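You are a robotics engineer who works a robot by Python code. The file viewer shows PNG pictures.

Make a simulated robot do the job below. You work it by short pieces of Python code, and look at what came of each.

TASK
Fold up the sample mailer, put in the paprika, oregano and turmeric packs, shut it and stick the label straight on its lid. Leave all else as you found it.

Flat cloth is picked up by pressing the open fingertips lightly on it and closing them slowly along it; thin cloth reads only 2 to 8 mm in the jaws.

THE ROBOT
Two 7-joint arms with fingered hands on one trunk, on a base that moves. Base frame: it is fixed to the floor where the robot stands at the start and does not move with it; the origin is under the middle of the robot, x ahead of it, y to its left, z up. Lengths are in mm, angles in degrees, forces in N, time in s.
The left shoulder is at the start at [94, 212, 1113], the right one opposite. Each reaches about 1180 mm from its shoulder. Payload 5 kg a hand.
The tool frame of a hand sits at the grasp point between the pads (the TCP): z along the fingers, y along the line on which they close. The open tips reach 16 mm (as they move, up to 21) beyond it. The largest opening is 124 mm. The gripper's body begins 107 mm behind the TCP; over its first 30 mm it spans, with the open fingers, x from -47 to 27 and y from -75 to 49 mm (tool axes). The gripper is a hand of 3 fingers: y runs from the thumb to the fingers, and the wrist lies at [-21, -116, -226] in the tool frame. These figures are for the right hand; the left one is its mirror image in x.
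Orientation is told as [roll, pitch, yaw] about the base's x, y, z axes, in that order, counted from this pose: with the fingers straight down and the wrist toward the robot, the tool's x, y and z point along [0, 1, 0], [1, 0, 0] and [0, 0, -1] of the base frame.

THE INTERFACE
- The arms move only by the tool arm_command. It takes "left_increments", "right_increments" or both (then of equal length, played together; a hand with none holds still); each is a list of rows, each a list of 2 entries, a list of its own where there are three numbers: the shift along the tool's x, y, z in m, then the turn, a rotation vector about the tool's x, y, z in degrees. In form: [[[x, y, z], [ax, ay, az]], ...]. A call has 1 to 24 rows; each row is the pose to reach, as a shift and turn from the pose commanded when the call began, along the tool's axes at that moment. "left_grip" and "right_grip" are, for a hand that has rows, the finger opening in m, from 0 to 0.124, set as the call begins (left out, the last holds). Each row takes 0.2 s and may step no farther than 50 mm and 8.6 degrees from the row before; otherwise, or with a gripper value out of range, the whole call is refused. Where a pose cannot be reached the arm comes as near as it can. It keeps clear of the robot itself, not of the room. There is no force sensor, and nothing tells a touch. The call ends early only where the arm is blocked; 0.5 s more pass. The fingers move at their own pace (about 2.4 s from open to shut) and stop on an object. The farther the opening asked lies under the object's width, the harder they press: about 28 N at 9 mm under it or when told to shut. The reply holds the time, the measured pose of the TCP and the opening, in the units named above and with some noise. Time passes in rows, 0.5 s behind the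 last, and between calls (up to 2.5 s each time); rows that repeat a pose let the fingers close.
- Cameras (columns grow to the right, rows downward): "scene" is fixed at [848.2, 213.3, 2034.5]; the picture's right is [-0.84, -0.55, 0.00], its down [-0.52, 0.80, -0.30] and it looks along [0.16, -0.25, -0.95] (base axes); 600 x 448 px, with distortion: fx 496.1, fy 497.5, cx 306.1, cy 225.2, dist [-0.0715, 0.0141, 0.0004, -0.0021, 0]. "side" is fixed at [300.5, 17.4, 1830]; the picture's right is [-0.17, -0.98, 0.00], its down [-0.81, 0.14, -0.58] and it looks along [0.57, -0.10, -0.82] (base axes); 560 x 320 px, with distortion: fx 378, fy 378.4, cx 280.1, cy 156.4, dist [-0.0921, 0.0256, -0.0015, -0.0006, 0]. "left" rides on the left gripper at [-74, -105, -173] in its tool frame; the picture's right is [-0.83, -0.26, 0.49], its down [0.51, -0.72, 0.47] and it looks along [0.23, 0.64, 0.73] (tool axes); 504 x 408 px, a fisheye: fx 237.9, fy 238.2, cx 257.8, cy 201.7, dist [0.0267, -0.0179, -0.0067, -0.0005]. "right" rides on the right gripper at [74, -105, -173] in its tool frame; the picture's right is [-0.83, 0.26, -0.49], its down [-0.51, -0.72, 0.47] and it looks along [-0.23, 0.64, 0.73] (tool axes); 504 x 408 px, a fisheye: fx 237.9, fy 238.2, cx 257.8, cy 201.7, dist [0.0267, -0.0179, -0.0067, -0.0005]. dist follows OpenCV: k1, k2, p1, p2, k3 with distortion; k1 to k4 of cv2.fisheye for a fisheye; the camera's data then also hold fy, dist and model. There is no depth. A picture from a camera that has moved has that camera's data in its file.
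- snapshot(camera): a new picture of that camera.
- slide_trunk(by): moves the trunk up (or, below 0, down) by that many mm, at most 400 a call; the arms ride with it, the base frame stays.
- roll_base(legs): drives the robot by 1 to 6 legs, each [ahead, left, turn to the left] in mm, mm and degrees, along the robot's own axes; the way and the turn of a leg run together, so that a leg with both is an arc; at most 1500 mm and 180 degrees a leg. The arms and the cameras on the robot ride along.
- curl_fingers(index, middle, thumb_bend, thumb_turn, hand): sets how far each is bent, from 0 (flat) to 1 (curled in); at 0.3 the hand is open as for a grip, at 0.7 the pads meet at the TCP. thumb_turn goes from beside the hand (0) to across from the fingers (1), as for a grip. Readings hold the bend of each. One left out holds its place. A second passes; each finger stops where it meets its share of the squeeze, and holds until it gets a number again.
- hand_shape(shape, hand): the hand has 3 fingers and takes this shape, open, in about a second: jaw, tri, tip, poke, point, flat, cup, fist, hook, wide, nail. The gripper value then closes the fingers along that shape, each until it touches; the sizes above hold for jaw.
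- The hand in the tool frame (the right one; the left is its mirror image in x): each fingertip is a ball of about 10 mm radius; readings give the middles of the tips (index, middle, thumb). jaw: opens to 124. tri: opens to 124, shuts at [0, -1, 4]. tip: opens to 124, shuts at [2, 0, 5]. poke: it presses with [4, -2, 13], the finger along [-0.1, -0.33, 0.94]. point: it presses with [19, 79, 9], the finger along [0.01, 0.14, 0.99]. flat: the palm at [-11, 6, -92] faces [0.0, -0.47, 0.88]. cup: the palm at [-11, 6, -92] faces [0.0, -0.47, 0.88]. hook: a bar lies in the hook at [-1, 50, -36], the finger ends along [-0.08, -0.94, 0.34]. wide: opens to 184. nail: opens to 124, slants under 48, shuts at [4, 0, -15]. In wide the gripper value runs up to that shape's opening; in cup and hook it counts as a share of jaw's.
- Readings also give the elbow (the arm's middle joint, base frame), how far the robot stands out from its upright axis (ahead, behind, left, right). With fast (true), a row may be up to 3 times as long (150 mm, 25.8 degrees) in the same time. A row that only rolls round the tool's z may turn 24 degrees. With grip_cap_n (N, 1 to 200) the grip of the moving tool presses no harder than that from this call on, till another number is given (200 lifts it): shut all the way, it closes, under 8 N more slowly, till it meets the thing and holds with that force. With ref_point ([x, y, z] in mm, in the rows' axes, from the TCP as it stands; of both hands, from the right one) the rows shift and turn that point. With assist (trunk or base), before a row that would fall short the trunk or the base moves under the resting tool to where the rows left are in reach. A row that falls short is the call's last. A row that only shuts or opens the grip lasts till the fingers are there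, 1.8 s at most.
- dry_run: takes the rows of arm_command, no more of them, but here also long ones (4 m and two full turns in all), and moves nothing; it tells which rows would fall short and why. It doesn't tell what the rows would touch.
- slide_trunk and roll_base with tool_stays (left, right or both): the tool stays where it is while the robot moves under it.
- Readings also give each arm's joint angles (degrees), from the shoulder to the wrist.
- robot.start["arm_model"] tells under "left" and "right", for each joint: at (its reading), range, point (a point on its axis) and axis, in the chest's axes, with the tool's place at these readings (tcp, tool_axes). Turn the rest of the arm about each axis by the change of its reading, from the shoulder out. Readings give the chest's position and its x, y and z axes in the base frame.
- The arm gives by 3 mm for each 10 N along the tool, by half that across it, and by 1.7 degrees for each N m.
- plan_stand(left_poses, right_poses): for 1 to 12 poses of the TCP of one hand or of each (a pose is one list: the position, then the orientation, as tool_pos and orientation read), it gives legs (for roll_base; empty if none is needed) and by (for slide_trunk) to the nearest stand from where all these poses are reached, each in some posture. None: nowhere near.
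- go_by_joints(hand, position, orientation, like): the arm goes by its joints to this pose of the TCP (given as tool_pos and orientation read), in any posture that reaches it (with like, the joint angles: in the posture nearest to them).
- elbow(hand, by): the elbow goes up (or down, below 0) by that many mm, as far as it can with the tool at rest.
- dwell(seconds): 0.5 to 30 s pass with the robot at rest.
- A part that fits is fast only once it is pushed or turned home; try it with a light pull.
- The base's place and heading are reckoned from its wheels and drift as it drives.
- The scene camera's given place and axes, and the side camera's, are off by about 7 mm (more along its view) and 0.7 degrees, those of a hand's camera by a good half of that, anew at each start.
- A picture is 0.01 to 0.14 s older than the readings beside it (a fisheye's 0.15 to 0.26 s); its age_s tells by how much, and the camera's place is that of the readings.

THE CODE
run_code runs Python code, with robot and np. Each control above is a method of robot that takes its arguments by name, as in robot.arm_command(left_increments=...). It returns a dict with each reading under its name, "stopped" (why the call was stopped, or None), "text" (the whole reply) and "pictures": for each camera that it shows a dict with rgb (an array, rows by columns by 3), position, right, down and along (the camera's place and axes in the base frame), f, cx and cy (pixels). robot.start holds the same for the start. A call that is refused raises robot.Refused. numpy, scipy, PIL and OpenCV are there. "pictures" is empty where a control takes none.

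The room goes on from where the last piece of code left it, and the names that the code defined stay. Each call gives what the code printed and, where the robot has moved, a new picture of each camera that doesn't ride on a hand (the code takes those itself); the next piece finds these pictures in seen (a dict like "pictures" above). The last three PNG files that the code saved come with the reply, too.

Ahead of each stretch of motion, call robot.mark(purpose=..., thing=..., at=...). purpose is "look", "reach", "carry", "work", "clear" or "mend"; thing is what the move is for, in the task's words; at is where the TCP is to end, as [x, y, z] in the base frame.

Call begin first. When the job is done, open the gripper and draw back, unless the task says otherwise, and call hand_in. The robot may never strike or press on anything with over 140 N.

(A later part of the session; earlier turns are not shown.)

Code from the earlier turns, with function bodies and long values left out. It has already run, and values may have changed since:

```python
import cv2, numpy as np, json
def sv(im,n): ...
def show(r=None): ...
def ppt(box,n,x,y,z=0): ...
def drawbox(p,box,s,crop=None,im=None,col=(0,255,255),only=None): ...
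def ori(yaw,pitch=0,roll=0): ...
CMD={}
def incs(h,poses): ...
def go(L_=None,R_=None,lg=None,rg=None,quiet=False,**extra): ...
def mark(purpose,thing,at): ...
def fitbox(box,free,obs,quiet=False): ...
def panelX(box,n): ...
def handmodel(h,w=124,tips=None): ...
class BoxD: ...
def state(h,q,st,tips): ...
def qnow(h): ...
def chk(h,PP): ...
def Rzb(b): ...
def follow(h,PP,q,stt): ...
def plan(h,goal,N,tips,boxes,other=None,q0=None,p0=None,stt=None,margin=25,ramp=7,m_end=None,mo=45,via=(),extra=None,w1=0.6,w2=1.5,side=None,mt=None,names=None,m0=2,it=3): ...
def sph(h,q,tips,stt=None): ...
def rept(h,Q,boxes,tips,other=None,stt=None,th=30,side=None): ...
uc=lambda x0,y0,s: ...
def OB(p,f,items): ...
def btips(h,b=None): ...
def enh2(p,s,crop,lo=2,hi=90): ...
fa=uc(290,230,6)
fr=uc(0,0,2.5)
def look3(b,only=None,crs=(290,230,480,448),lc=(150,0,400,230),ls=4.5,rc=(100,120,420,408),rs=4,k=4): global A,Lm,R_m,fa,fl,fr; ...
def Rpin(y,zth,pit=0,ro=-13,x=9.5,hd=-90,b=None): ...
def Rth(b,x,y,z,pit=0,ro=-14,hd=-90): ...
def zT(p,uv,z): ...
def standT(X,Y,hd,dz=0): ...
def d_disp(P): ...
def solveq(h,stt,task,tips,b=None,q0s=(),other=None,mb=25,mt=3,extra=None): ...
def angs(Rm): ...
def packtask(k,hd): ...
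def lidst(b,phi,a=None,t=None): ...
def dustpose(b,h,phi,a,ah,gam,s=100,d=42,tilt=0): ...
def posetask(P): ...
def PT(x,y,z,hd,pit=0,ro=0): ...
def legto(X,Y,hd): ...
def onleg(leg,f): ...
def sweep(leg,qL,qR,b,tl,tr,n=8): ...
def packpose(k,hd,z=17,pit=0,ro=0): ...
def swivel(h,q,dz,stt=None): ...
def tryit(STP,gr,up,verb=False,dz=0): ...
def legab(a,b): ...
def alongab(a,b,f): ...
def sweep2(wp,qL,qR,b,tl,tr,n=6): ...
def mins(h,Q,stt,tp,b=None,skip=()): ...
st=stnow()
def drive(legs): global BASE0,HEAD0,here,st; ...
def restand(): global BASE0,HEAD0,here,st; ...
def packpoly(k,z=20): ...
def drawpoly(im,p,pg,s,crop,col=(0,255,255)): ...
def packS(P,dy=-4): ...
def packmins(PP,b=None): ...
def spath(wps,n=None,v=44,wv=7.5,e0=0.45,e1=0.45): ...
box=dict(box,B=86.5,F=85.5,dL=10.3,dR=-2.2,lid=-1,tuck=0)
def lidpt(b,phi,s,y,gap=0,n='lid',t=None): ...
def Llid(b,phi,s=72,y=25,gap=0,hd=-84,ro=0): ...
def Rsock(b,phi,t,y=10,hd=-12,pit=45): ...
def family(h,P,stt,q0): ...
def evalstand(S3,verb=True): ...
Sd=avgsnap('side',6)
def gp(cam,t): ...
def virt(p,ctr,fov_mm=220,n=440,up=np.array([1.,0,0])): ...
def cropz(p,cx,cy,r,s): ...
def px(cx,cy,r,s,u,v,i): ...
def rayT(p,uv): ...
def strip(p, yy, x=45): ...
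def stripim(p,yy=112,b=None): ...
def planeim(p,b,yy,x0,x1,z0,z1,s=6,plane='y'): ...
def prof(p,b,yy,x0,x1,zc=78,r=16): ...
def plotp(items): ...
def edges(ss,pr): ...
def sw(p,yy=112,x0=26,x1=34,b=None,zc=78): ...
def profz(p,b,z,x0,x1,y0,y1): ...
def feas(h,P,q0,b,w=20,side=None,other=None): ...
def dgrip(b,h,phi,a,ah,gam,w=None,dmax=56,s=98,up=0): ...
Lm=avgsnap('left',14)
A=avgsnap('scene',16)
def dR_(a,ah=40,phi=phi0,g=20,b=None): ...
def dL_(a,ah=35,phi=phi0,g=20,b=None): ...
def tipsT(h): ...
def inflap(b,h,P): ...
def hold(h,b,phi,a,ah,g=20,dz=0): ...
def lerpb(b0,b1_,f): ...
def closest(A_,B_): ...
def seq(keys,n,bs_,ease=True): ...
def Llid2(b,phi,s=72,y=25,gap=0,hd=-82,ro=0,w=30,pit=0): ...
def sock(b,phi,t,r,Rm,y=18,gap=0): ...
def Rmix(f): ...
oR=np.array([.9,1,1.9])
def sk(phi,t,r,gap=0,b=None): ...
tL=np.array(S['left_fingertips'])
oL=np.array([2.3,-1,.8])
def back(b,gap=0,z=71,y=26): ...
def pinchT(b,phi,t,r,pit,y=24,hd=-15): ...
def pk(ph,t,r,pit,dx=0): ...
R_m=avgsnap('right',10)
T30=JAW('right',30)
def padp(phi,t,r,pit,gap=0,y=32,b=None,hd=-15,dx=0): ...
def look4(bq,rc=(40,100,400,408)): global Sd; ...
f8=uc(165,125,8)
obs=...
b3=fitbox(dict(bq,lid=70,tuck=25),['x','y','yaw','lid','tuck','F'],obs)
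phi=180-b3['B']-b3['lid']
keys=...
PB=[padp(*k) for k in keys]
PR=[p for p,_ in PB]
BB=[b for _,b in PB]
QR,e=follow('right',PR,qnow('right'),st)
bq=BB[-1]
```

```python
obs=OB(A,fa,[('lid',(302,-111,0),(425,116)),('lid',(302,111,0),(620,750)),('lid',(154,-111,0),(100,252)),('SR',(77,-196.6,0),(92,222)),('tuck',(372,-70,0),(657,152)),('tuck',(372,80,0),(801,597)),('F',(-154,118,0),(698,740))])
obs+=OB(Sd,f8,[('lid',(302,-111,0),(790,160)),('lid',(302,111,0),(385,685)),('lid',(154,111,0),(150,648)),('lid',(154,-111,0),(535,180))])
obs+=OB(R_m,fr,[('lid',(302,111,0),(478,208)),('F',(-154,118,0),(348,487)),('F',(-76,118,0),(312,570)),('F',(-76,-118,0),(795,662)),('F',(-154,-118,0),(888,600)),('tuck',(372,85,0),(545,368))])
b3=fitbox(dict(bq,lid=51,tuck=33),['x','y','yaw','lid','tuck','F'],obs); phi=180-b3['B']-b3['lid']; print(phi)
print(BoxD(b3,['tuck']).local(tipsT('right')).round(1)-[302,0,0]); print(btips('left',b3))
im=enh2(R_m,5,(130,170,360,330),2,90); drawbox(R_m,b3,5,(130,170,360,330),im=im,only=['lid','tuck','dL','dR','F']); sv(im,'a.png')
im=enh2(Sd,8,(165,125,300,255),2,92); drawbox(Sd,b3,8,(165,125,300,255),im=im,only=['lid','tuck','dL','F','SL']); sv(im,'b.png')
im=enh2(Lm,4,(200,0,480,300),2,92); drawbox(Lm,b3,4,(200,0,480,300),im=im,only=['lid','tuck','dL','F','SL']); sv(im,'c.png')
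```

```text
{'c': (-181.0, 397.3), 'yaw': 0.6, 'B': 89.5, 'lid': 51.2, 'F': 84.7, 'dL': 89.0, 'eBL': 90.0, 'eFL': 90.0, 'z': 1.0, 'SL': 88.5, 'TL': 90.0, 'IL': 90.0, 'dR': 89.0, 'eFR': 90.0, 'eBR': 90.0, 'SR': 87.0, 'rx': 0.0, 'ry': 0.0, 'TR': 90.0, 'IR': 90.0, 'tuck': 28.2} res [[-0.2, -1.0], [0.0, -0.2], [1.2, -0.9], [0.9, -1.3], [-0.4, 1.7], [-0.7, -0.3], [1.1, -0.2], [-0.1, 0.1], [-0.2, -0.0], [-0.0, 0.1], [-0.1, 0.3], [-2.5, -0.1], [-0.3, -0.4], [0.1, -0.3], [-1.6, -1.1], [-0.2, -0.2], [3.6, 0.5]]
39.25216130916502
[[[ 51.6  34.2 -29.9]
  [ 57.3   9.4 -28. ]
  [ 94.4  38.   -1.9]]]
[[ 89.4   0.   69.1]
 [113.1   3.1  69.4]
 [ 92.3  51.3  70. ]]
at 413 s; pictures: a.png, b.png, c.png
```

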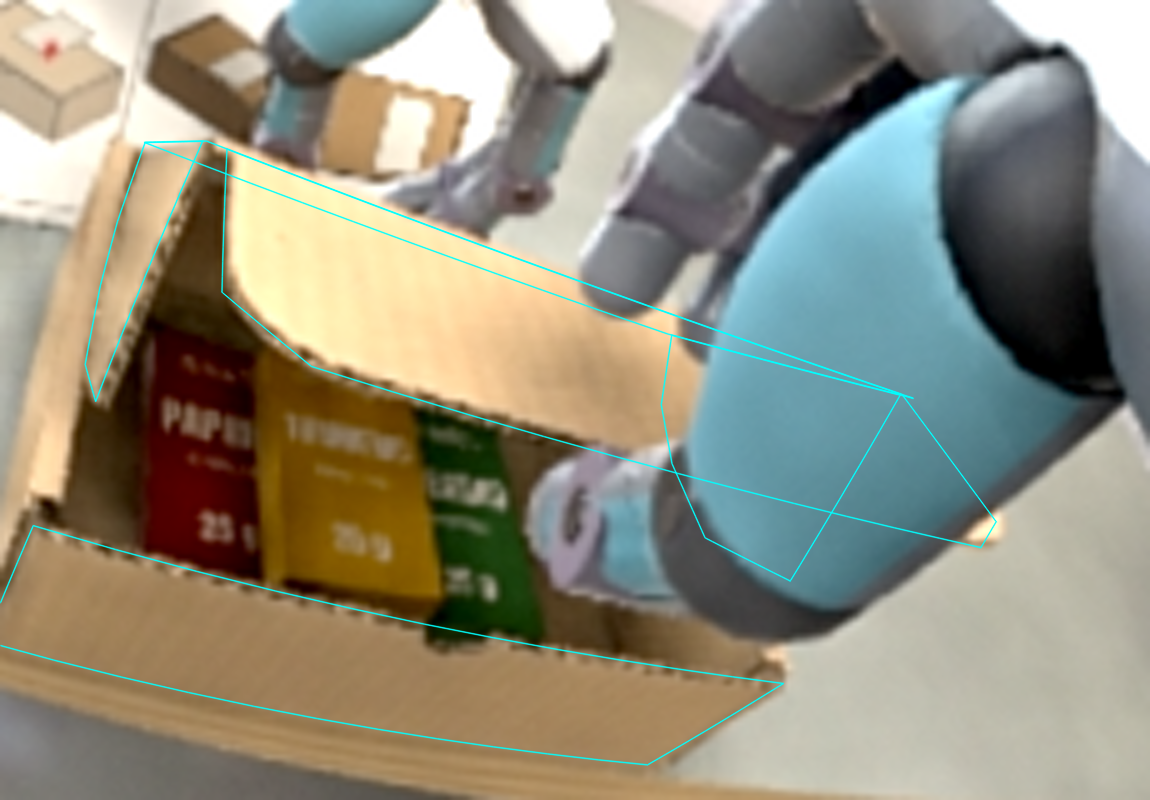

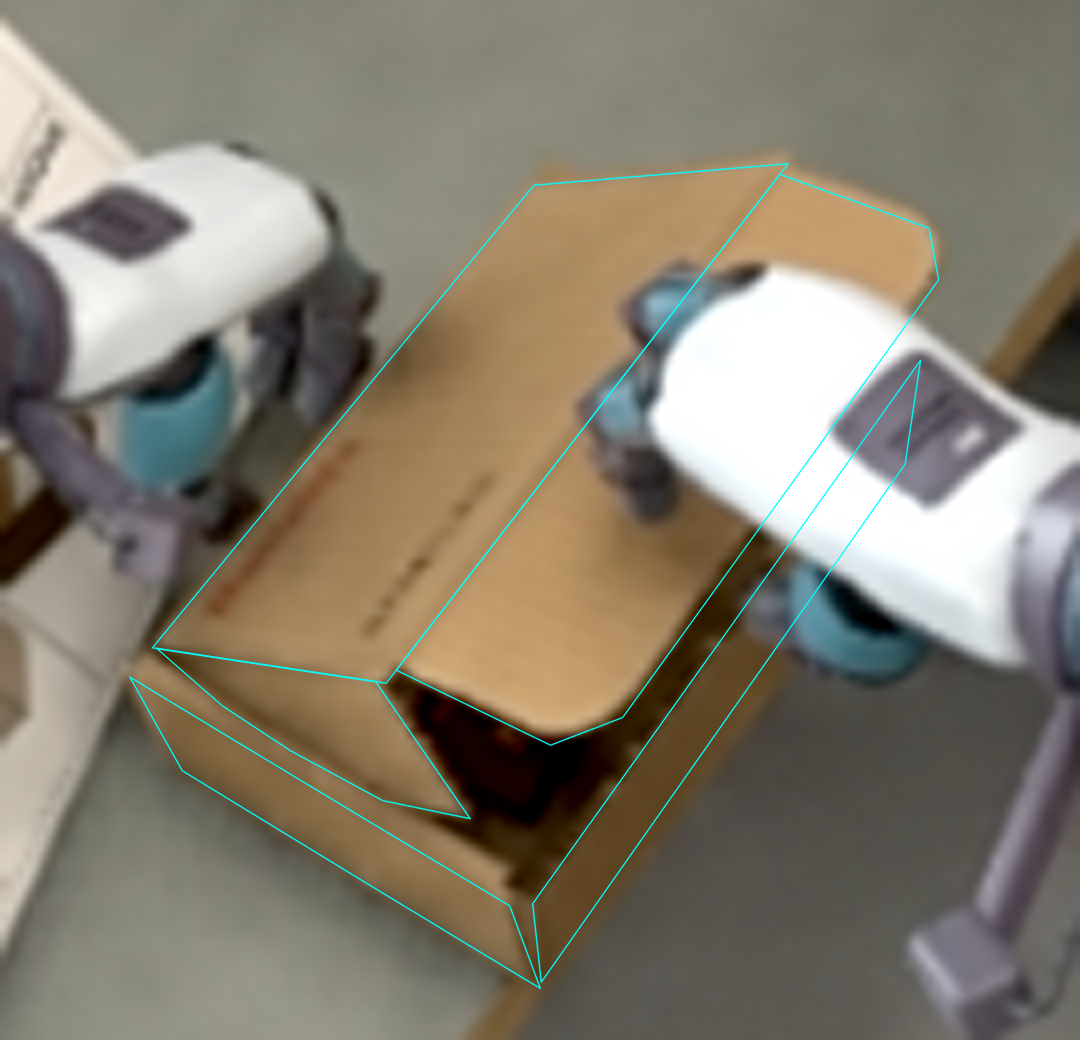

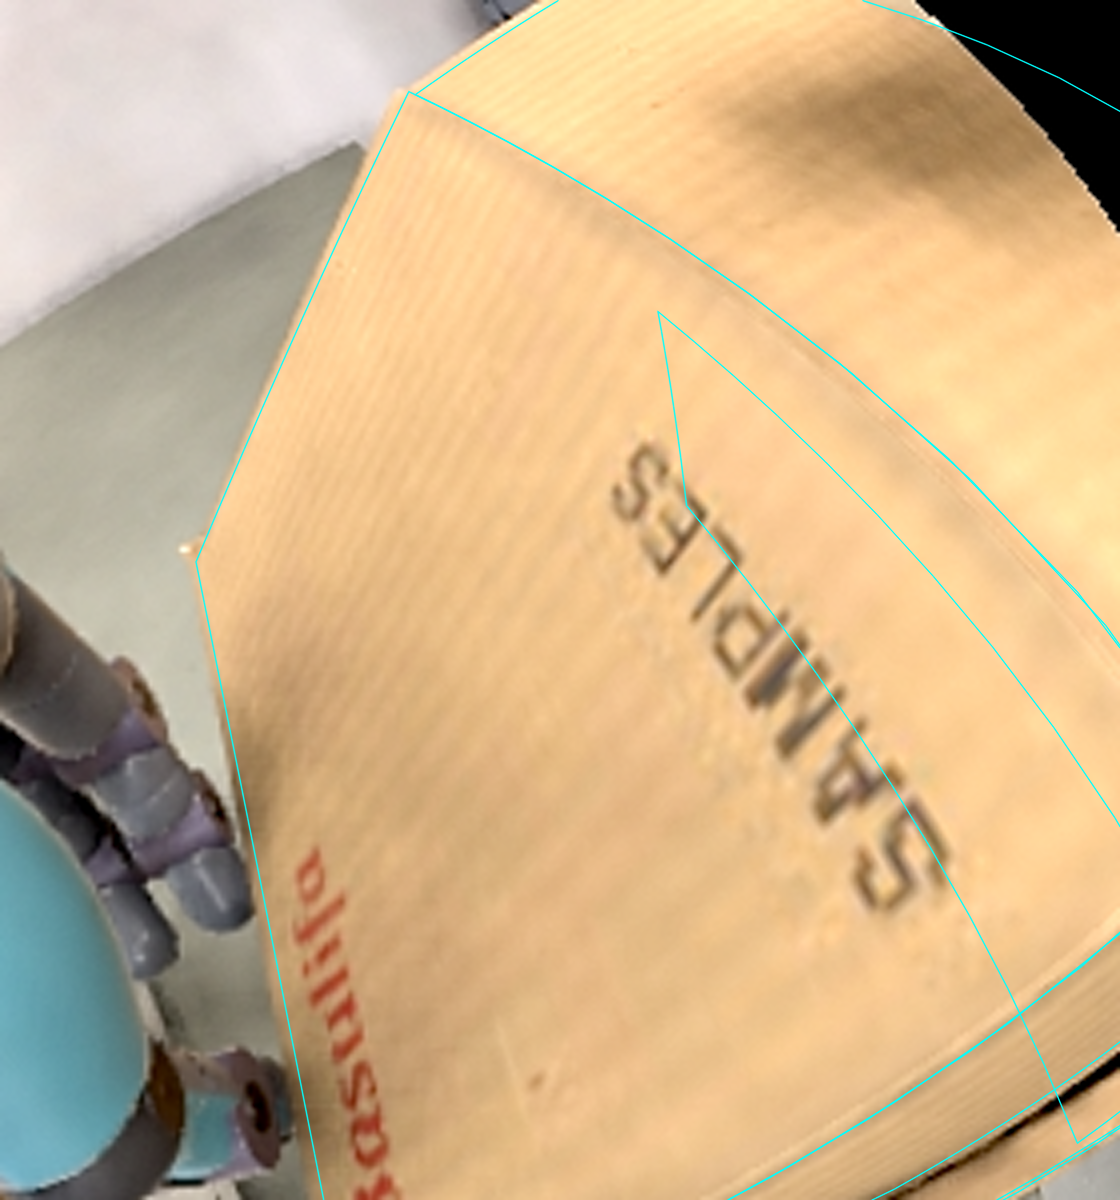

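```python
box.update(c=(-181,397.3),yaw=.4,F=85); box.update(lidst(box,39.3,89,28))
TV=np.array([[8,8.5,4.5],[-16,9.5,5],[0,-9.5,3.5]]); LT=70.5
def vee(phi,t,pit,b=None,comp=0,gap=0,y=26,hd=-15,r=None):
    b=b or box; bb=lidst(b,phi,89,t); Rm=Rzb(b)@ori(hd,pit,0); Rf,_=panelX(bb,'tuck'); u=TV@Rm.T@Rf   # r,y,n
    k=u[:2,2].argmax(); dn=-9.2-gap-u[k,2]; h=u[2,2]+dn
    dr=(LT+np.sqrt(max(81-h*h,0))-comp-u[2,0]) if r is None else r-u[k,0]
    p=ppt(bb,'tuck',302+dr,y-u[2,1],dn); return (p+oR*[1.2,1.3,1],Rm),bb,(round(u[k,0]+dr,1),round(h,1),int(k))
bS=dict(box,c=(-178,397.3))
keys=[(39.3,28,23,box,-10,14),(39.3,28,23,box,-8,8),(39.3,28,23,box,-5,3),(39.3,28,24,box,-1,0),(39.5,30,26,bS,.5,0),(40,36,30,bS,1.5,0),(41,45,37,bS,2,0),(41.7,55,44,bS,2,0),(42,65,51,bS,2,0),(42,74,57,bS,2,0),(42,79,60,bS,2,0)]
V=[vee(*k) for k in keys]; PR=[v[0] for v in V]; BB=[v[1] for v in V]; print([v[2] for v in V]); print(chk('right',PR),(PR[0][0]-CMD['right'][0]).round())
QR,e=follow('right',PR,qnow('right'),st); print(e); rept('right',QR[::2],BB[::2],TV)
for p_,b_ in zip(PR[::3],BB[::3]):
    m=handmodel('right',tips=TV)[20:27]; print(BoxD(b_,['tuck']).d(np.c_[p_[0]+m[:,:3]@p_[1].T,m[:,3]]).round())
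```

```text
[(np.float64(68.6), np.float64(-14.7), 1), (np.float64(69.1), np.float64(-8.7), 1), (np.float64(71.8), np.float64(-3.7), 1), (np.float64(68.8), np.float64(-0.4), 1), (np.float64(67.3), np.float64(-0.2), 1), (np.float64(66.1), np.float64(-0.1), 1), (np.float64(60.3), np.float64(-0.3), 0), (np.float64(59.9), np.float64(-1.2), 0), (np.float64(59.3), np.float64(-2.3), 0), (np.float64(58.6), np.float64(-3.4), 0), (np.float64(58.2), np.float64(-4.1), 0)]
(11, np.float64(7.0)) [ 1. -8.  3.]
0.187536407759537
0 [-106, 25, 212] [121, 35, -114, 111, 26, -37, 83] shelf:34 | tuck:8#26
1 [-111, 25, 202] [120, 36, -114, 112, 25, -37, 84] shelf:32 | tuck:2#26
2 [-108, 25, 196] [117, 37, -112, 112, 19, -38, 86] shelf:29 | tuck:-4#26
3 [-106, 26, 181] [104, 40, -104, 113, -4, -39, 94] shelf:26 | tuck:-6#26
4 [-101, 26, 161] [88, 41, -94, 111, -33, -39, 105] shelf:44 | tuck:-6#26
5 [-94, 27, 147] [79, 39, -89, 107, -53, -39, 116]  | tuck:-5#26
[[106.  84.  66.  50.  36.  21.   8.]]
[[95. 74. 57. 42. 27. 13. -3.]]
[[92. 70. 53. 39. 24.  9. -6.]]
[[91. 70. 53. 39. 24.  9. -5.]]
at 413 s; pictures: none, as the robot has not moved
```

```python
mark('work','front flap of the mailer lid',PR[-1][0])
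r=go(None,PR,rg=0)
bq=BB[-1]; print(BoxD(bq,['tuck']).local(tipsT('right')).round(1)-[302,0,0])
look4(bq,rc=(40,100,400,408))
```

```text
t 415.8 stopped: None base [-14.4, -46.7, -0.6]
left T [-84.1 423.5  74.6] [ -0.1  -1.8 -82.4] w 26.6 wide q [ 104   42 -101   76   89  -36    1] elb [-167.  964.  411.]
right T [-274.8  422.4  145.9] [ -0.2 -60.  -14.2] w 0.1 jaw q [ 80  40 -89 107 -54 -39 117] elb [-938.  343.  259.]
  left meas-cmd [-1.   0.6 -1.7] [ 0.2  0.1 -0.4] tips [[-8, 24, 7], [15, 25, 5], [0, -26, 4]]
  right meas-cmd [-2.5 -1.1 -1.3] [-0.1  0.   0.3] tips [[10, 5, 5], [-16, 4, 4], [-1, -8, 3]]
[[[ 61.7  33.2  -8.2]
  [ 67.8   9.1 -13.6]
  [ 76.   25.1  -6.8]]]
at 416 s; pictures: scene, side, a.png, c.png, b.png
```

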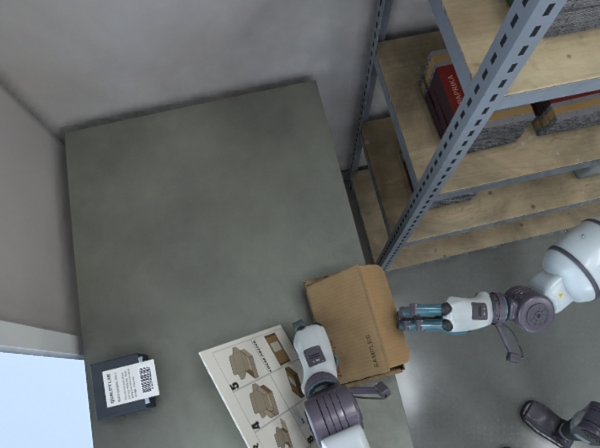

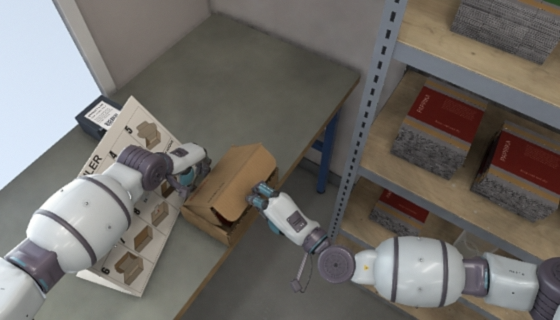

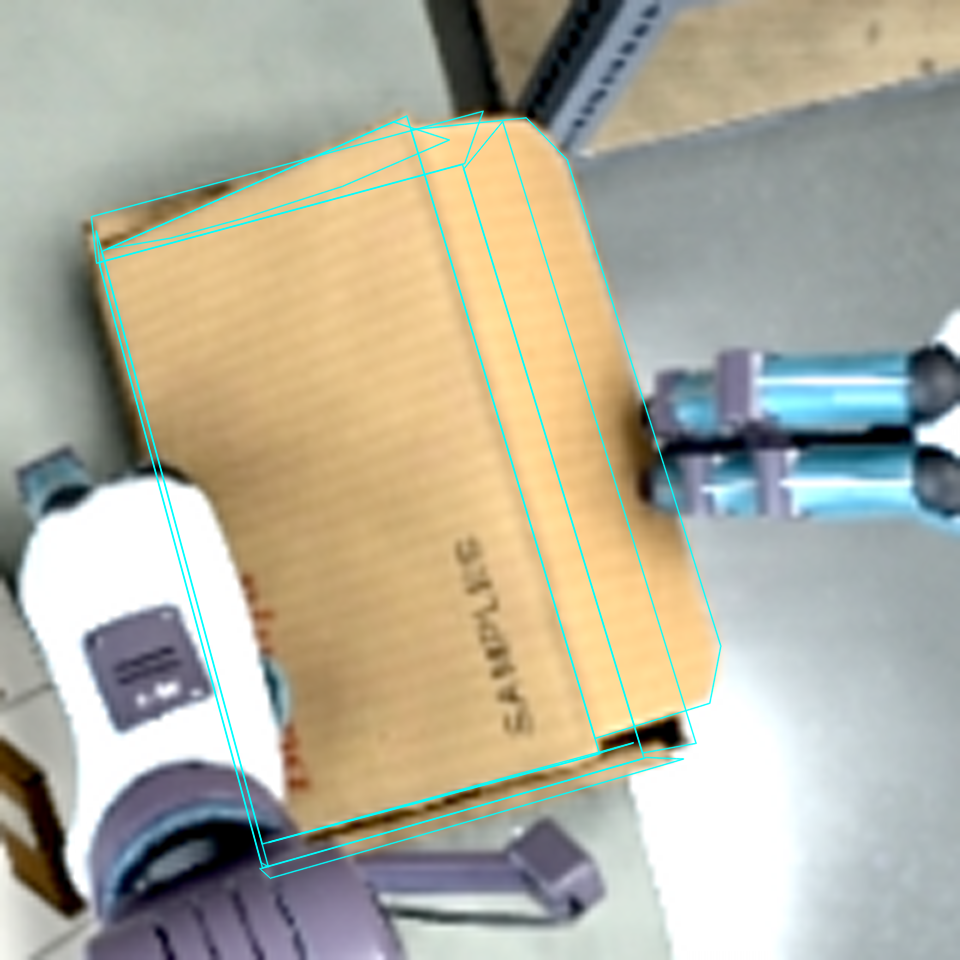

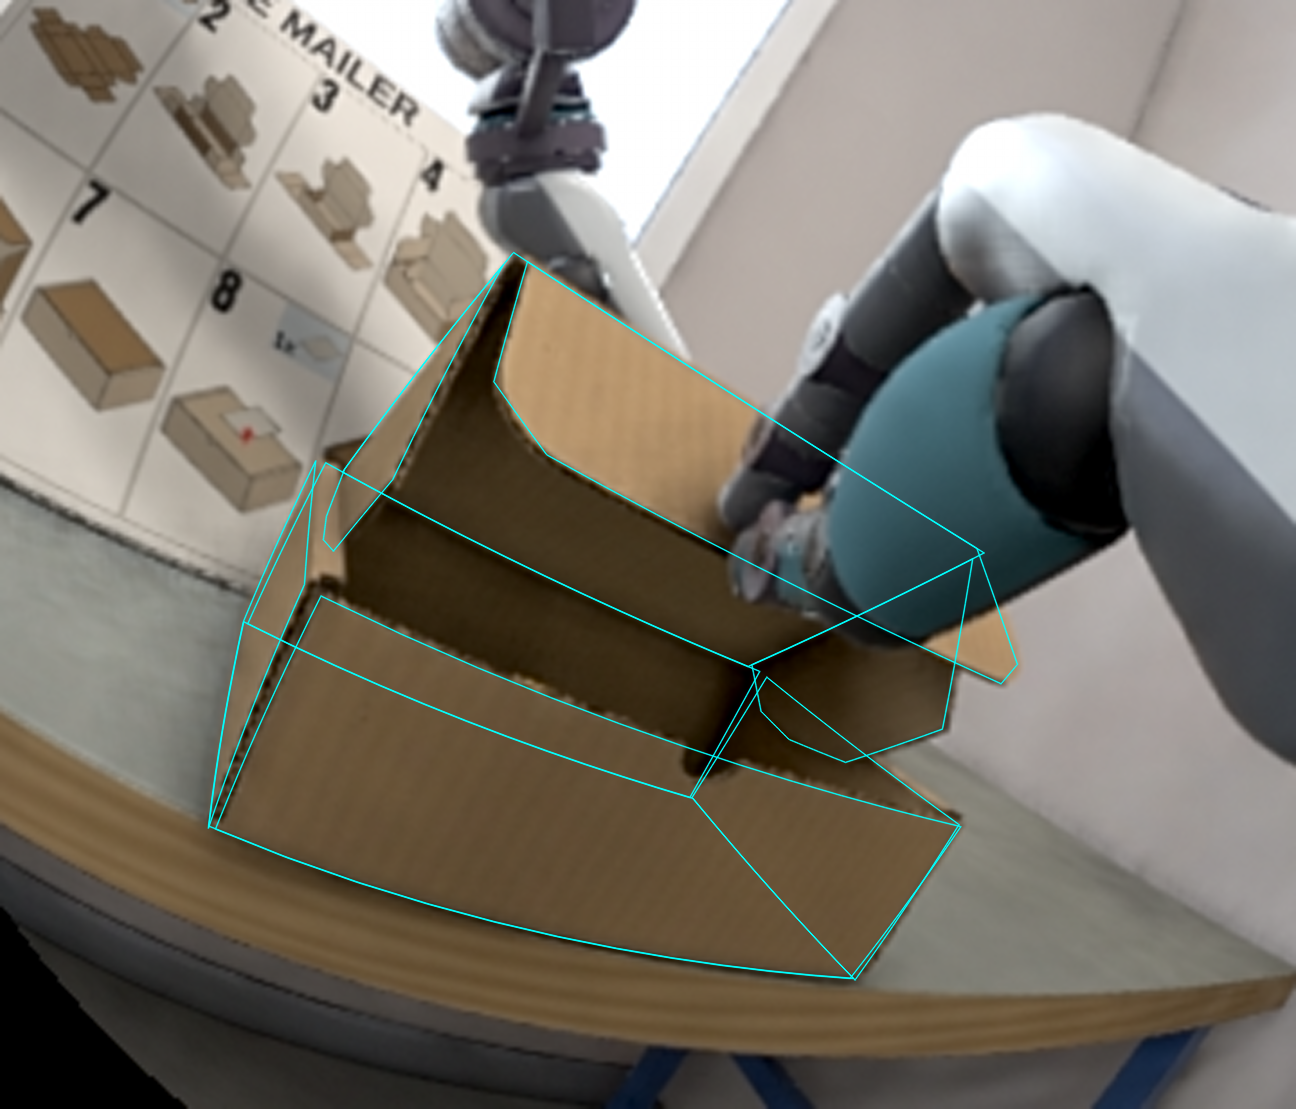

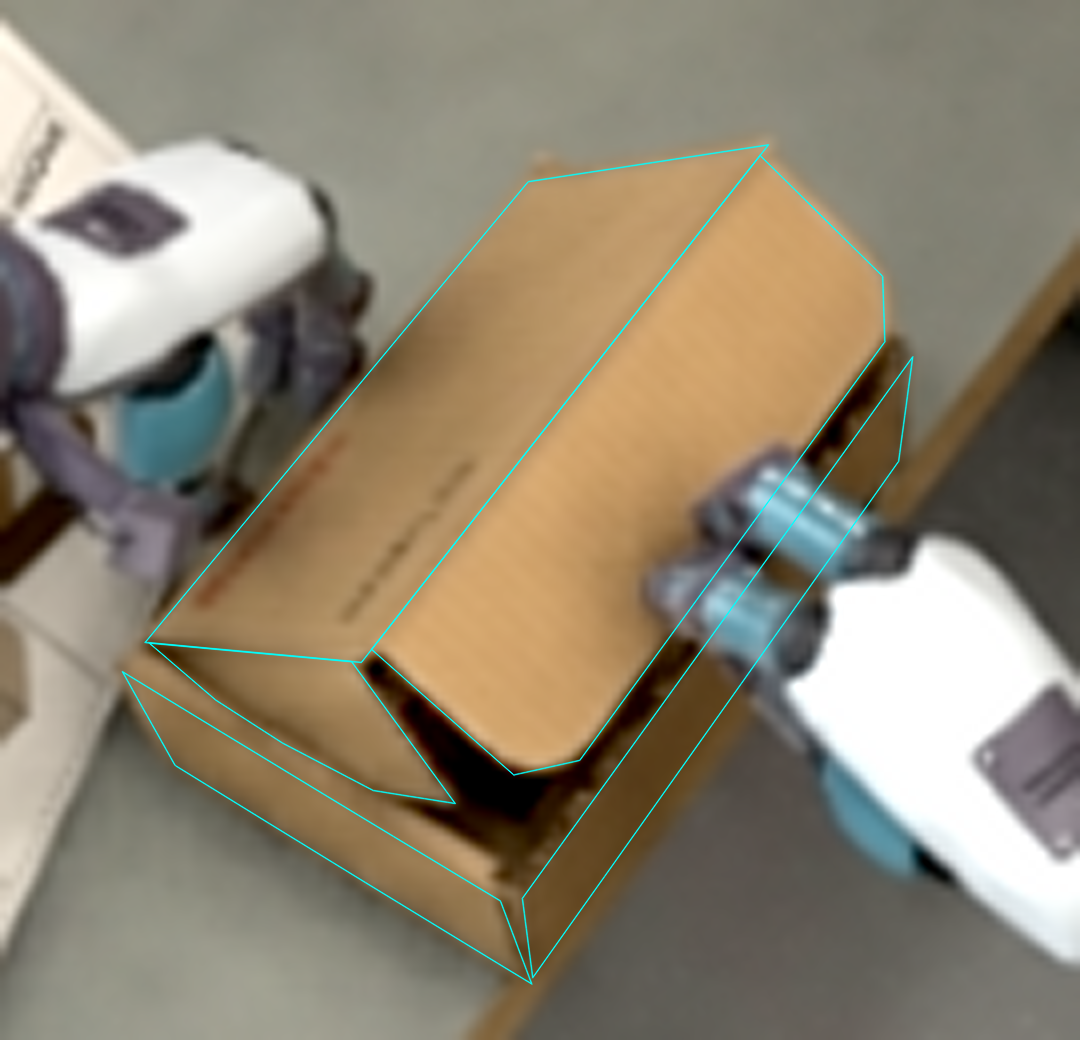

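```python
import inspect
show(); print(LT,TV,T30,oR,oL)
b=dict(bS,c=(-177,397.3))
for phi,t,pit in [(42,79,60),(41,88,54),(39,96,46),(36,102,38),(33,104,32),(28,104,30),(24,104,30),(20,102,30)]:
    P,bb,info=vee(phi,t,pit,b,2,0)
    tip=ppt(bb,'tuck',302+LT,0,0); Ft=ppt(bb,'F',-154,0,0)
    Rm=P[1]; tp=P[0]+TV@Rm.T
    print(phi,t,pit,'theta',90-pit+t-phi,info,'tip',tip.round(1),'Ftop',Ft.round(1),'fing',tp[0].round(0),tp[1].round(0),'thumb',tp[2].round(0),'P',P[0].round(0))
look4(lidst(b,42,89,79))
```

```text
t 415.8 stopped: None base [-14.4, -46.7, -0.6]
left T [-84.1 423.5  74.6] [ -0.1  -1.8 -82.4] w 26.6 wide q [ 104   42 -101   76   89  -36    1] elb [-167.  964.  411.]
right T [-274.8  422.4  145.9] [ -0.2 -60.  -14.2] w 0.1 jaw q [ 80  40 -89 107 -54 -39 117] elb [-938.  343.  259.]
70.5 [[  8.    8.5   4.5]
 [-16.    9.5   5. ]
 [  0.   -9.5   3.5]] [[  8.24193548  24.75806452   5.        ]
 [-16.          25.           5.        ]
 [  0.         -25.75806452   3.        ]] [0.9 1.  1.9] [ 2.3 -1.   0.8]
42 79 60 theta 67 (np.float64(58.2), np.float64(-4.1), 0) tip [-266.6  396.7  135.6] Ftop [-259.8  396.7   78.7] fing [-261.  429.  152.] [-267.  406.  153.] thumb [-273.  424.  137.] P [-271.  423.  147.]
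41 88 54 theta 83 (np.float64(49.4), np.float64(-9.2), 0) tip [-260.1  396.7  124.5] Ftop [-259.8  396.7   78.7] fing [-252.  429.  148.] [-257.  405.  149.] thumb [-265.  424.  134.] P [-262.  423.  144.]
39 96 46 theta 101 (np.float64(50.1), np.float64(-15.0), 0) tip [-253.7  396.8  113. ] Ftop [-259.8  396.7   78.7] fing [-249.  428.  137.] [-255.  405.  137.] thumb [-264.  424.  125.] P [-260.  423.  134.]
36 102 38 theta 118 (np.float64(52.4), np.float64(-20.0), 0) tip [-248.7  396.8  101.6] Ftop [-259.8  396.7   78.7] fing [-249.  428.  124.] [-254.  404.  124.] thumb [-265.  424.  113.] P [-260.  423.  122.]
33 104 32 theta 129 (np.float64(54.6), np.float64(-22.8), 0) tip [-247.4  396.8   92.9] Ftop [-259.8  396.7   78.7] fing [-250.  428.  113.] [-255.  404.  113.] thumb [-267.  424.  104.] P [-261.  422.  112.]
28 104 30 theta 136 (np.float64(56.3), np.float64(-24.3), 0) tip [-248.   396.8   80.1] Ftop [-259.8  396.7   78.7] fing [-253.  428.   98.] [-258.  404.   98.] thumb [-270.  424.   90.] P [-264.  422.   98.]
24 104 30 theta 140 (np.float64(57.4), np.float64(-25.1), 0) tip [-247.8  396.8   69.8] Ftop [-259.8  396.7   78.7] fing [-254.  428.   86.] [-259.  404.   86.] thumb [-271.  424.   78.] P [-265.  422.   86.]
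20 102 30 theta 142 (np.float64(58.0), np.float64(-25.5), 0) tip [-249.2  396.8   59.8] Ftop [-259.8  396.7   78.7] fing [-256.  428.   75.] [-261.  404.   75.] thumb [-273.  424.   67.] P [-267.  422.   75.]
at 416 s; pictures: a.png, c.png, b.png
```

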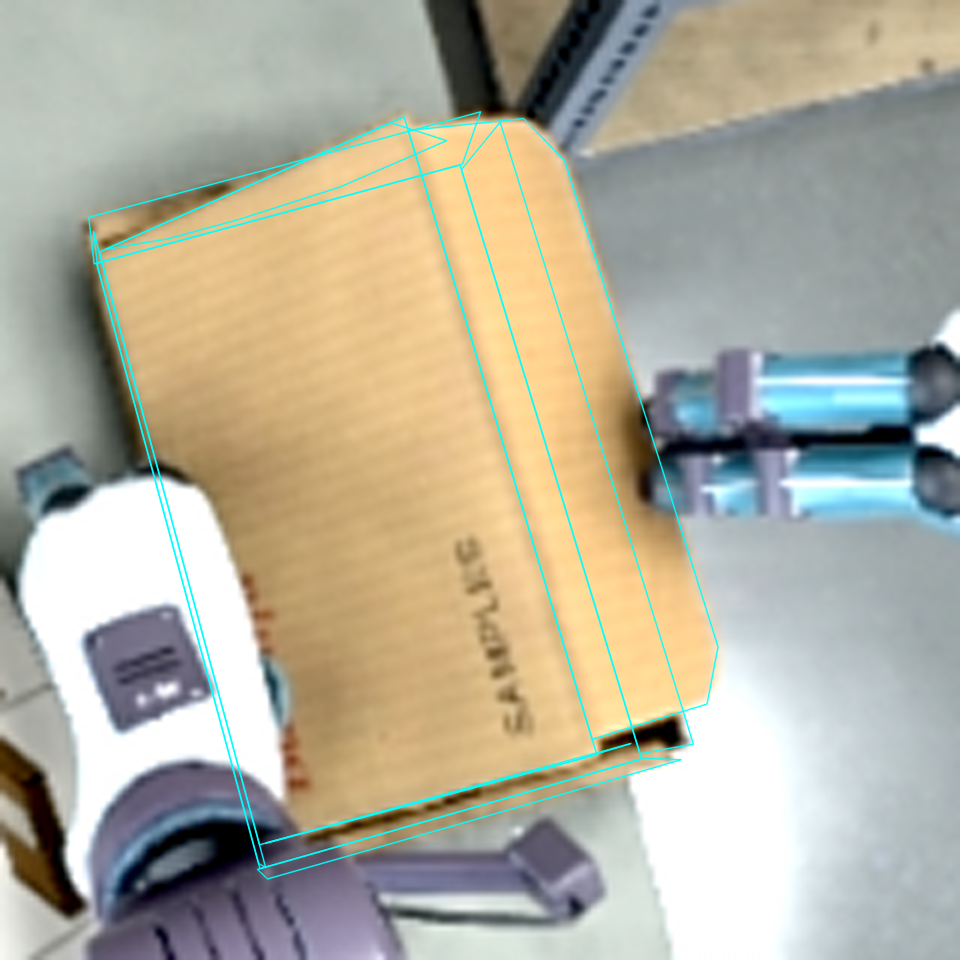

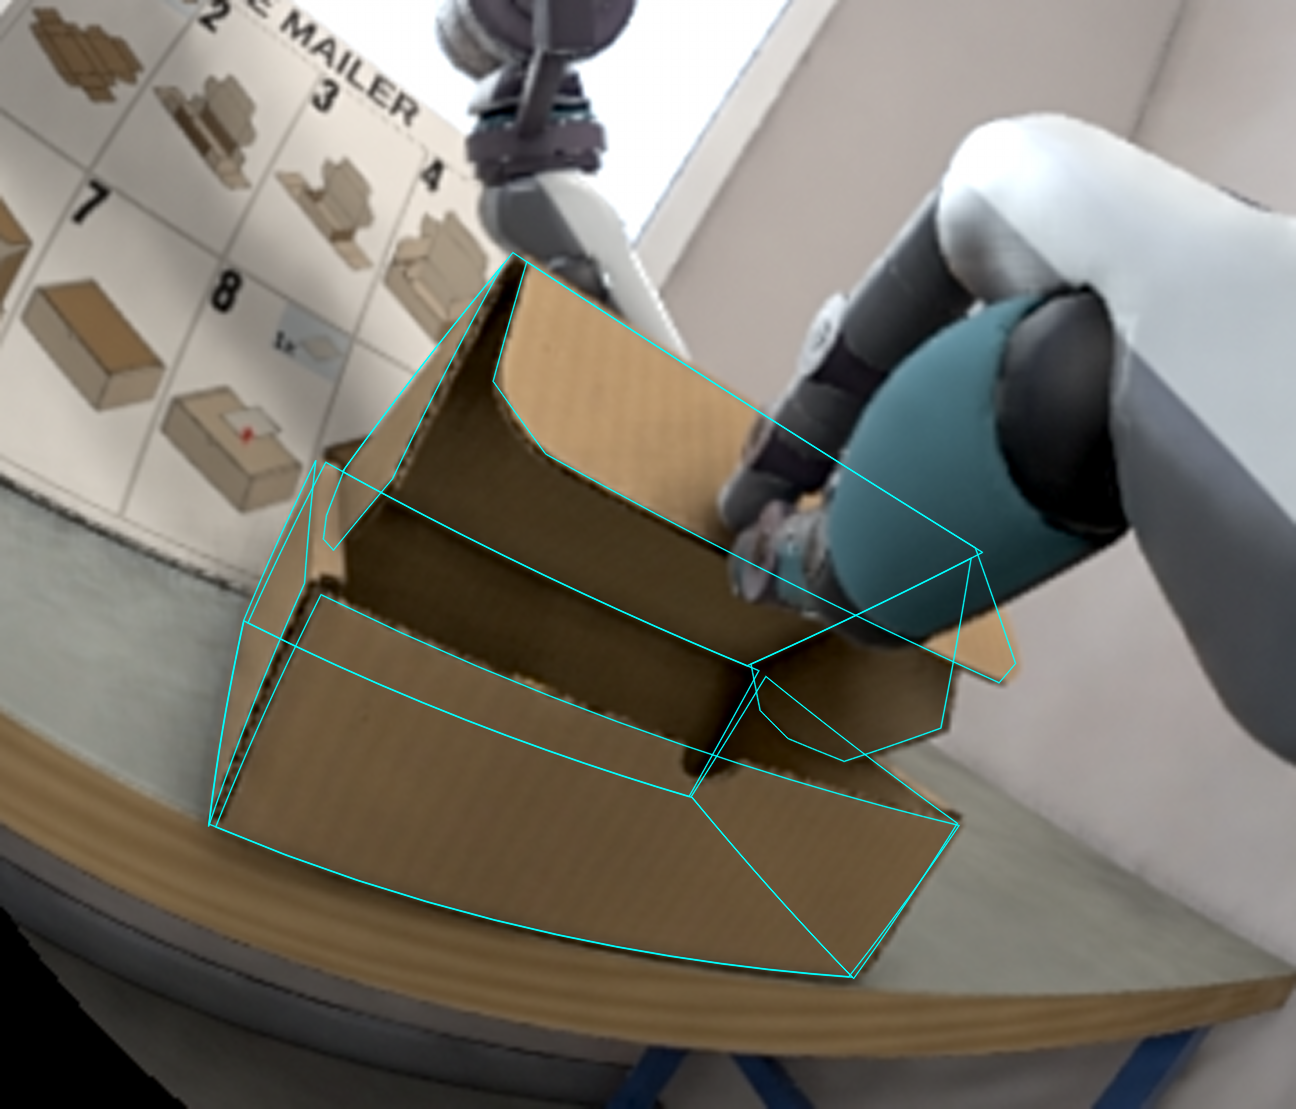

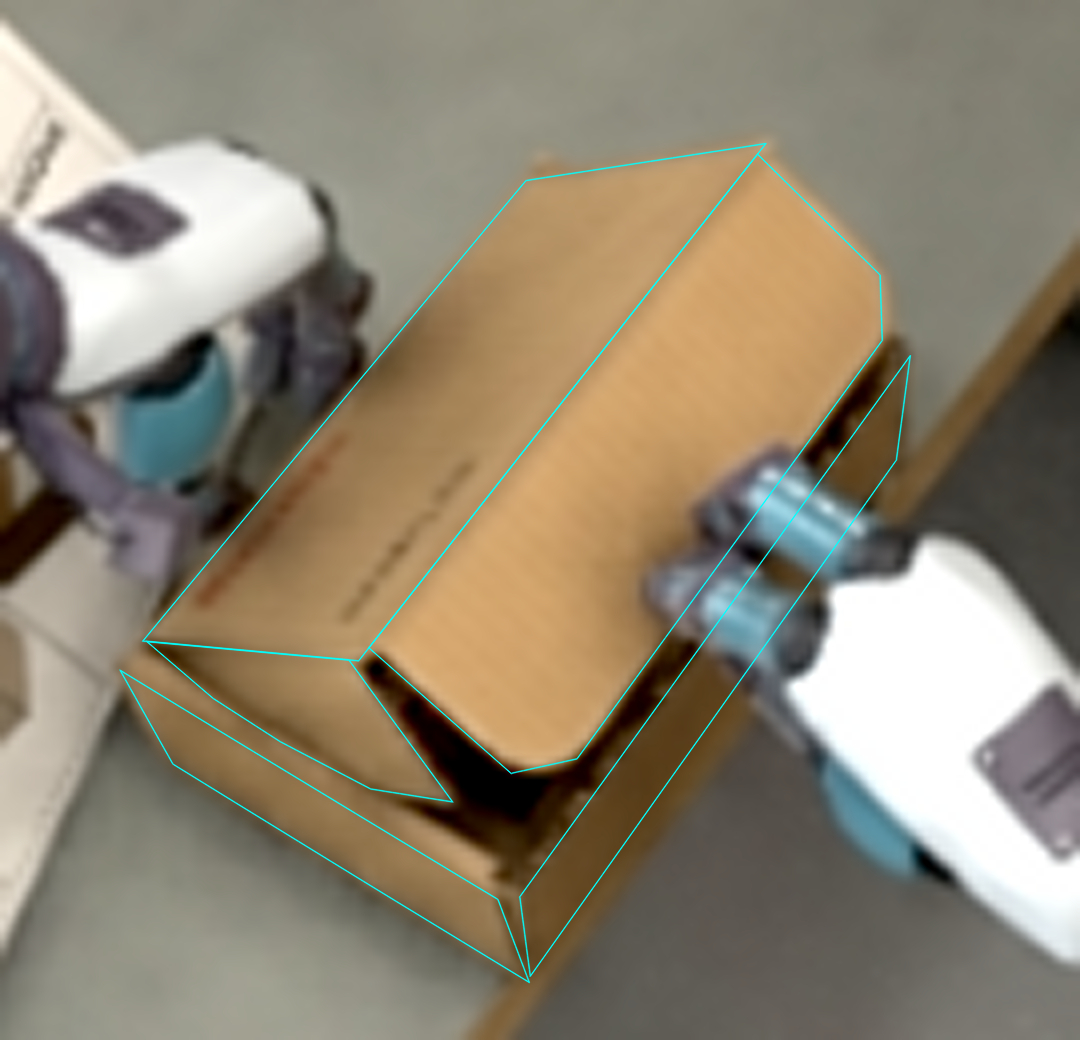

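```python
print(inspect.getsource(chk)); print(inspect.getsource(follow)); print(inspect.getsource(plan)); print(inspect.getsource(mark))
b=dict(bS,c=(-177,397.3))
seq=[(41.7,82,61,57.8),(41.2,86,61,57),(40.5,90,59,56),(39.5,94,55,55.2),(38.3,97.5,50,54.5),(37,100.5,44.5,53.8),(35.7,102.5,39,53.2),(34.6,103.6,35,52.7),(34,104,33,52.5)]
RR=[]
for phi,t,pit,r in seq:
    P,bb,info=vee(phi,t,pit,b,2,0,r=r); RR.append(P)
    tip=ppt(bb,'tuck',302+LT,0,0)
    Rm=P[1]; tp=P[0]+TV@Rm.T
    print(phi,t,pit,'theta',round(90-pit+t-phi),info,'tip',tip.round(1),'thumb',tp[2].round(0),'P',P[0].round(1))
print(CMD['right'][0])
chk(None,RR)
```

```text
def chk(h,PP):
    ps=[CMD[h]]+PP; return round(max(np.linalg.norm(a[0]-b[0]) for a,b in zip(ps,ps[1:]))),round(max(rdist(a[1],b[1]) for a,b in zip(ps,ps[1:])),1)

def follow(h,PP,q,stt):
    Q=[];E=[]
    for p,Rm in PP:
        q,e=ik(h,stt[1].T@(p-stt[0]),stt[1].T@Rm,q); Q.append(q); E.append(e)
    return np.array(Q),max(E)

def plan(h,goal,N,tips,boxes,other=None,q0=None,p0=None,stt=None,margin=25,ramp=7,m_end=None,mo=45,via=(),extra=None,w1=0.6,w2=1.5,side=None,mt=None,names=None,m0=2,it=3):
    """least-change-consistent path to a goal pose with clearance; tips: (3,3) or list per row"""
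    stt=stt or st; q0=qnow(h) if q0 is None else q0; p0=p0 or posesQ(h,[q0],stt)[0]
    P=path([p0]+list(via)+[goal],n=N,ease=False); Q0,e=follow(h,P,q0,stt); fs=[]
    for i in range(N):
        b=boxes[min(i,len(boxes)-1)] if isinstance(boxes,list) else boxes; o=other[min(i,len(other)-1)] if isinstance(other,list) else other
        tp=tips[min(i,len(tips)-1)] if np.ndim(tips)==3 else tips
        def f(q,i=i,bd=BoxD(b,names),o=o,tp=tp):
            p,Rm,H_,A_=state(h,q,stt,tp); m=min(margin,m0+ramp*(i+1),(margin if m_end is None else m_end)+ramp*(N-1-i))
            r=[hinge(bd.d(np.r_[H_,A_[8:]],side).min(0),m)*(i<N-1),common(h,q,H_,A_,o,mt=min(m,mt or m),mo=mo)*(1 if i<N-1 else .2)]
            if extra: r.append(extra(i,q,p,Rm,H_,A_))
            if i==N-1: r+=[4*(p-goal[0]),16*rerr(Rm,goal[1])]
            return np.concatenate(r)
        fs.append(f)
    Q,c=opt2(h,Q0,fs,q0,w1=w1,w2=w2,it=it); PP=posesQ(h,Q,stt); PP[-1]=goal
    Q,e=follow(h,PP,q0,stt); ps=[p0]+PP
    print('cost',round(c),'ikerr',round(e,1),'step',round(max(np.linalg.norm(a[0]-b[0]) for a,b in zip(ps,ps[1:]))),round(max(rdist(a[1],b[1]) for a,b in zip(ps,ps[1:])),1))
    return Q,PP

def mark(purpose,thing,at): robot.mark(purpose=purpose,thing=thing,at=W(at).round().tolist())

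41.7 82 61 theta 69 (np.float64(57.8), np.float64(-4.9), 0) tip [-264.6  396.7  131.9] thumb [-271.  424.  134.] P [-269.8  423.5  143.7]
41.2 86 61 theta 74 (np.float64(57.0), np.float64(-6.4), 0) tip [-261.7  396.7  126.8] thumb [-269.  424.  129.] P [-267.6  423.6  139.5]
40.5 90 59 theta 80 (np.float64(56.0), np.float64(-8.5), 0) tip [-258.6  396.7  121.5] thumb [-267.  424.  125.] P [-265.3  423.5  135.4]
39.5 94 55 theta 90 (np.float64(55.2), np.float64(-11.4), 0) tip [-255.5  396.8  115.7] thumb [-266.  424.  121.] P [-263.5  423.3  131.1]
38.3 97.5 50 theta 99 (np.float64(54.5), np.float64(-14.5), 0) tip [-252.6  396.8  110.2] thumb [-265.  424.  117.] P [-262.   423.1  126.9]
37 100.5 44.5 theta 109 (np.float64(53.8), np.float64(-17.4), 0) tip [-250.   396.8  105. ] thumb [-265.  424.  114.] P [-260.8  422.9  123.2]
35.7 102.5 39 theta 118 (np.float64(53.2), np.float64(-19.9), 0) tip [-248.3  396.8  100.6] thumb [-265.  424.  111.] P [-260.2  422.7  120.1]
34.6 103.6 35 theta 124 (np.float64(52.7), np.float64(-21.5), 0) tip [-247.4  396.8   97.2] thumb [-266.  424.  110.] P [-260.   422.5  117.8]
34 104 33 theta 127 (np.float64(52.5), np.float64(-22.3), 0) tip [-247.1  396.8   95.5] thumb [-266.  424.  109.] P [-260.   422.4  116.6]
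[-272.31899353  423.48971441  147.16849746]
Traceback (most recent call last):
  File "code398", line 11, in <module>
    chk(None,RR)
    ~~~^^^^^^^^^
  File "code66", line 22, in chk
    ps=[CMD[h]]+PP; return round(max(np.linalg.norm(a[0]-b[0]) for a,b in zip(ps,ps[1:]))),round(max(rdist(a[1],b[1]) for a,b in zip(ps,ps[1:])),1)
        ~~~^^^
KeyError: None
at 416 s; pictures: none, as the robot has not moved
```

```python
print(chk('right',RR))
RR2=[vee(phi,t,pit,b,2,0,r=r)[0] for phi,t,pit,r in [(31,104,32,52.5),(28,104,31,52.5),(25,103,31,52.5),(23.5,101,31,52.5)]]
Q,e=follow('right',RR+RR2,qnow('right'),st); print(Q.round(0),e)
print(robot.dry_run(right_increments=incs('right',RR+RR2))['text'][:600])
```

```text
(5, np.float64(5.5))
[[  79.   39.  -89.  106.  -56.  -40.  118.]
 [  78.   39.  -89.  105.  -56.  -40.  118.]
 [  79.   38.  -90.  105.  -53.  -39.  116.]
 [  82.   38.  -91.  106.  -45.  -39.  111.]
 [  86.   38.  -94.  106.  -35.  -38.  106.]
 [  90.   38.  -97.  107.  -24.  -38.  101.]
 [  95.   37. -101.  107.  -14.  -38.   97.]
 [  99.   36. -104.  106.   -7.  -38.   94.]
 [ 101.   35. -105.  106.   -3.  -38.   93.]
 [ 101.   35. -106.  106.   -2.  -38.   93.]
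 [ 101.   35. -107.  105.   -1.  -37.   92.]
 [ 100.   35. -106.  105.   -2.  -37.   92.]
 [ 100.   35. -106.  105.   -3.  -37.   93.]] 0.23897184086817339
every row is in reach
right fingertips at the last pose, as now bent (base frame): [[757.0, 23.0, 939.0], [770.0, 2.0, 940.0], [752.0, 8.0, 934.0]]
at 416 s; pictures: scene, side
```

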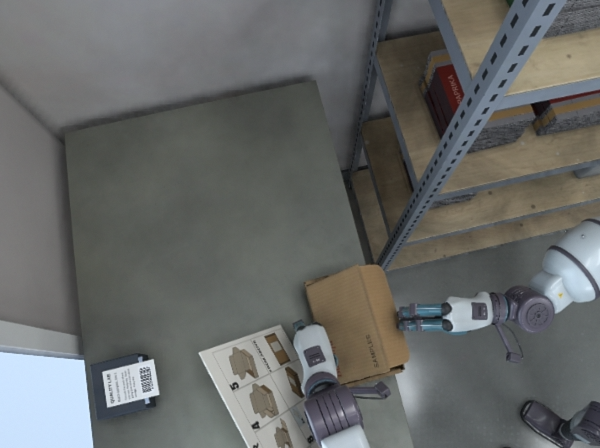

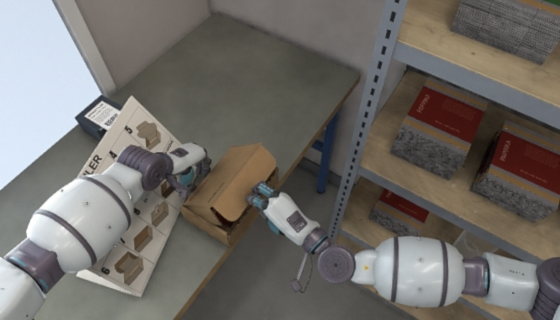

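```python
oth=sph('left',qnow('left'),tL,st)
bxs=[lidst(b,phi,89,t) for phi,t,pit,r in seq]+[lidst(b,p_,89,t) for p_,t in [(31,104),(28,104),(25,103),(23.5,101)]]
rept('right',Q,bxs,TV,other=oth,th=12)
```

```text
0 [-93, 27, 144] [79, 39, -89, 106, -56, -40, 118]  | tuck:-5#26
1 [-90, 27, 140] [78, 39, -89, 105, -56, -40, 118]  | tuck:-4#26
2 [-88, 27, 135] [79, 38, -90, 105, -53, -39, 116]  | tuck:-2#26
3 [-86, 27, 131] [82, 38, -91, 106, -45, -39, 111]  | tuck:-1#13
4 [-85, 26, 127] [86, 38, -94, 106, -35, -38, 106]  | tuck:-2#13
5 [-84, 26, 123] [90, 38, -97, 107, -24, -38, 101]  | tuck:-2#13
6 [-83, 26, 120] [95, 37, -101, 107, -14, -38, 97] shelf:39 | tuck:-2#13
7 [-83, 26, 118] [99, 36, -104, 106, -7, -38, 94] shelf:36 | lid:8#10 tuck:-2#13
8 [-83, 26, 117] [101, 35, -105, 106, -3, -38, 93] shelf:35 | lid:5#10 tuck:-2#13
9 [-85, 26, 109] [101, 35, -106, 106, -2, -38, 93] shelf:36 | lid:2#10 tuck:-2#13
10 [-86, 26, 101] [101, 35, -107, 105, -1, -37, 92] shelf:36 | F:6#26 lid:-2#10 tuck:-2#13
11 [-88, 26, 93] [100, 35, -106, 105, -2, -37, 92] shelf:37 | F:2#26 lid:-4#10 tuck:-4#10
12 [-90, 26, 90] [100, 35, -106, 105, -3, -37, 93] shelf:37 | F:1#19 lid:-3#10 tuck:-3#10
at 416 s; pictures: none, as the robot has not moved
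```

```python
p,Rm,H_,A_=state('right',qnow('right'),st,TV)
for i,s_ in enumerate(H_): print(i,((s_[:3]-p)@Rm).round(0),s_[3])
```

```text
0 [ -21. -116. -226.] 66.0
1 [ -21.  -83. -182.] 40.0
2 [ -14.  -56. -155.] 36.0
3 [  -9.  -20. -130.] 35.0
4 [  -5.   15. -110.] 32.0
5 [ -4.  35. -98.] 27.0
6 [  78. -111. -184.] 22.0
7 [  42.  -98. -186.] 14.0
8 [ 13.  42. -69.] 14.0
9 [ 12.  41. -50.] 14.0
10 [ 11.  41. -34.] 14.0
11 [ 10.  29. -21.] 12.0
12 [ 9. 19. -8.] 11.0
13 [8. 9. 5.] 10.0
14 [-18.  42. -69.] 14.0
15 [-17.  41. -50.] 14.0
16 [-17.  41. -34.] 14.0
17 [-17.  30. -20.] 12.0
18 [-16.  20.  -7.] 11.0
19 [-16.  10.   5.] 10.0
20 [   2.  -30. -105.] 20.0
21 [  2. -31. -83.] 21.0
22 [  1. -32. -62.] 18.0
23 [  1. -33. -40.] 13.0
24 [  1. -25. -26.] 12.0
25 [  0. -18. -13.] 13.0
26 [  0. -10.   4.] 10.0
27 [ -38.  -68. -168.] 18.0
at 416 s; pictures: none, as the robot has not moved
```

```python
seq=[(41.6,82.5,61,57.8),(41,87.5,60.5,56.8),(40,92,57,55.7),(38.6,96.5,51,54.7),(37,100.5,44.5,53.8),(35.4,103,39,53.2),(34,104,36,52.8),(33.5,104,35,52.6)]
RR=[vee(phi,t,pit,b,2,0,r=r)[0] for phi,t,pit,r in seq]
print(chk('right',RR))
mark('work','tuck flap of the mailer',RR[-1][0])
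go(None,RR)
look4(lidst(b,33.5,89,104))
```

```text
(6, np.float64(6.5))
t 418.0 stopped: None base [-14.4, -46.7, -0.6]
left T [-84.4 423.8  74.2] [ -0.2  -1.7 -82.5] w 29.4 wide q [ 104   42 -101   76   89  -36    1] elb [-167.  964.  411.]
right T [-262.4  421.2  114.3] [  0.1 -35.1 -14.5] w 0.1 jaw q [  98   36 -104  106   -7  -38   94] elb [-883.  315.  366.]
  left meas-cmd [-1.3  0.9 -2.1] [ 0.3  0.2 -0.5] tips [[-8, 25, 4], [15, 25, 5], [0, -26, 4]]
  right meas-cmd [-2.  -1.3 -0.6] [ 0.1 -0.1  0.2] tips [[4, 5, 4], [-16, 3, 3], [-3, -6, 2]]
at 421 s; pictures: scene, side, a.png, c.png, b.png
```

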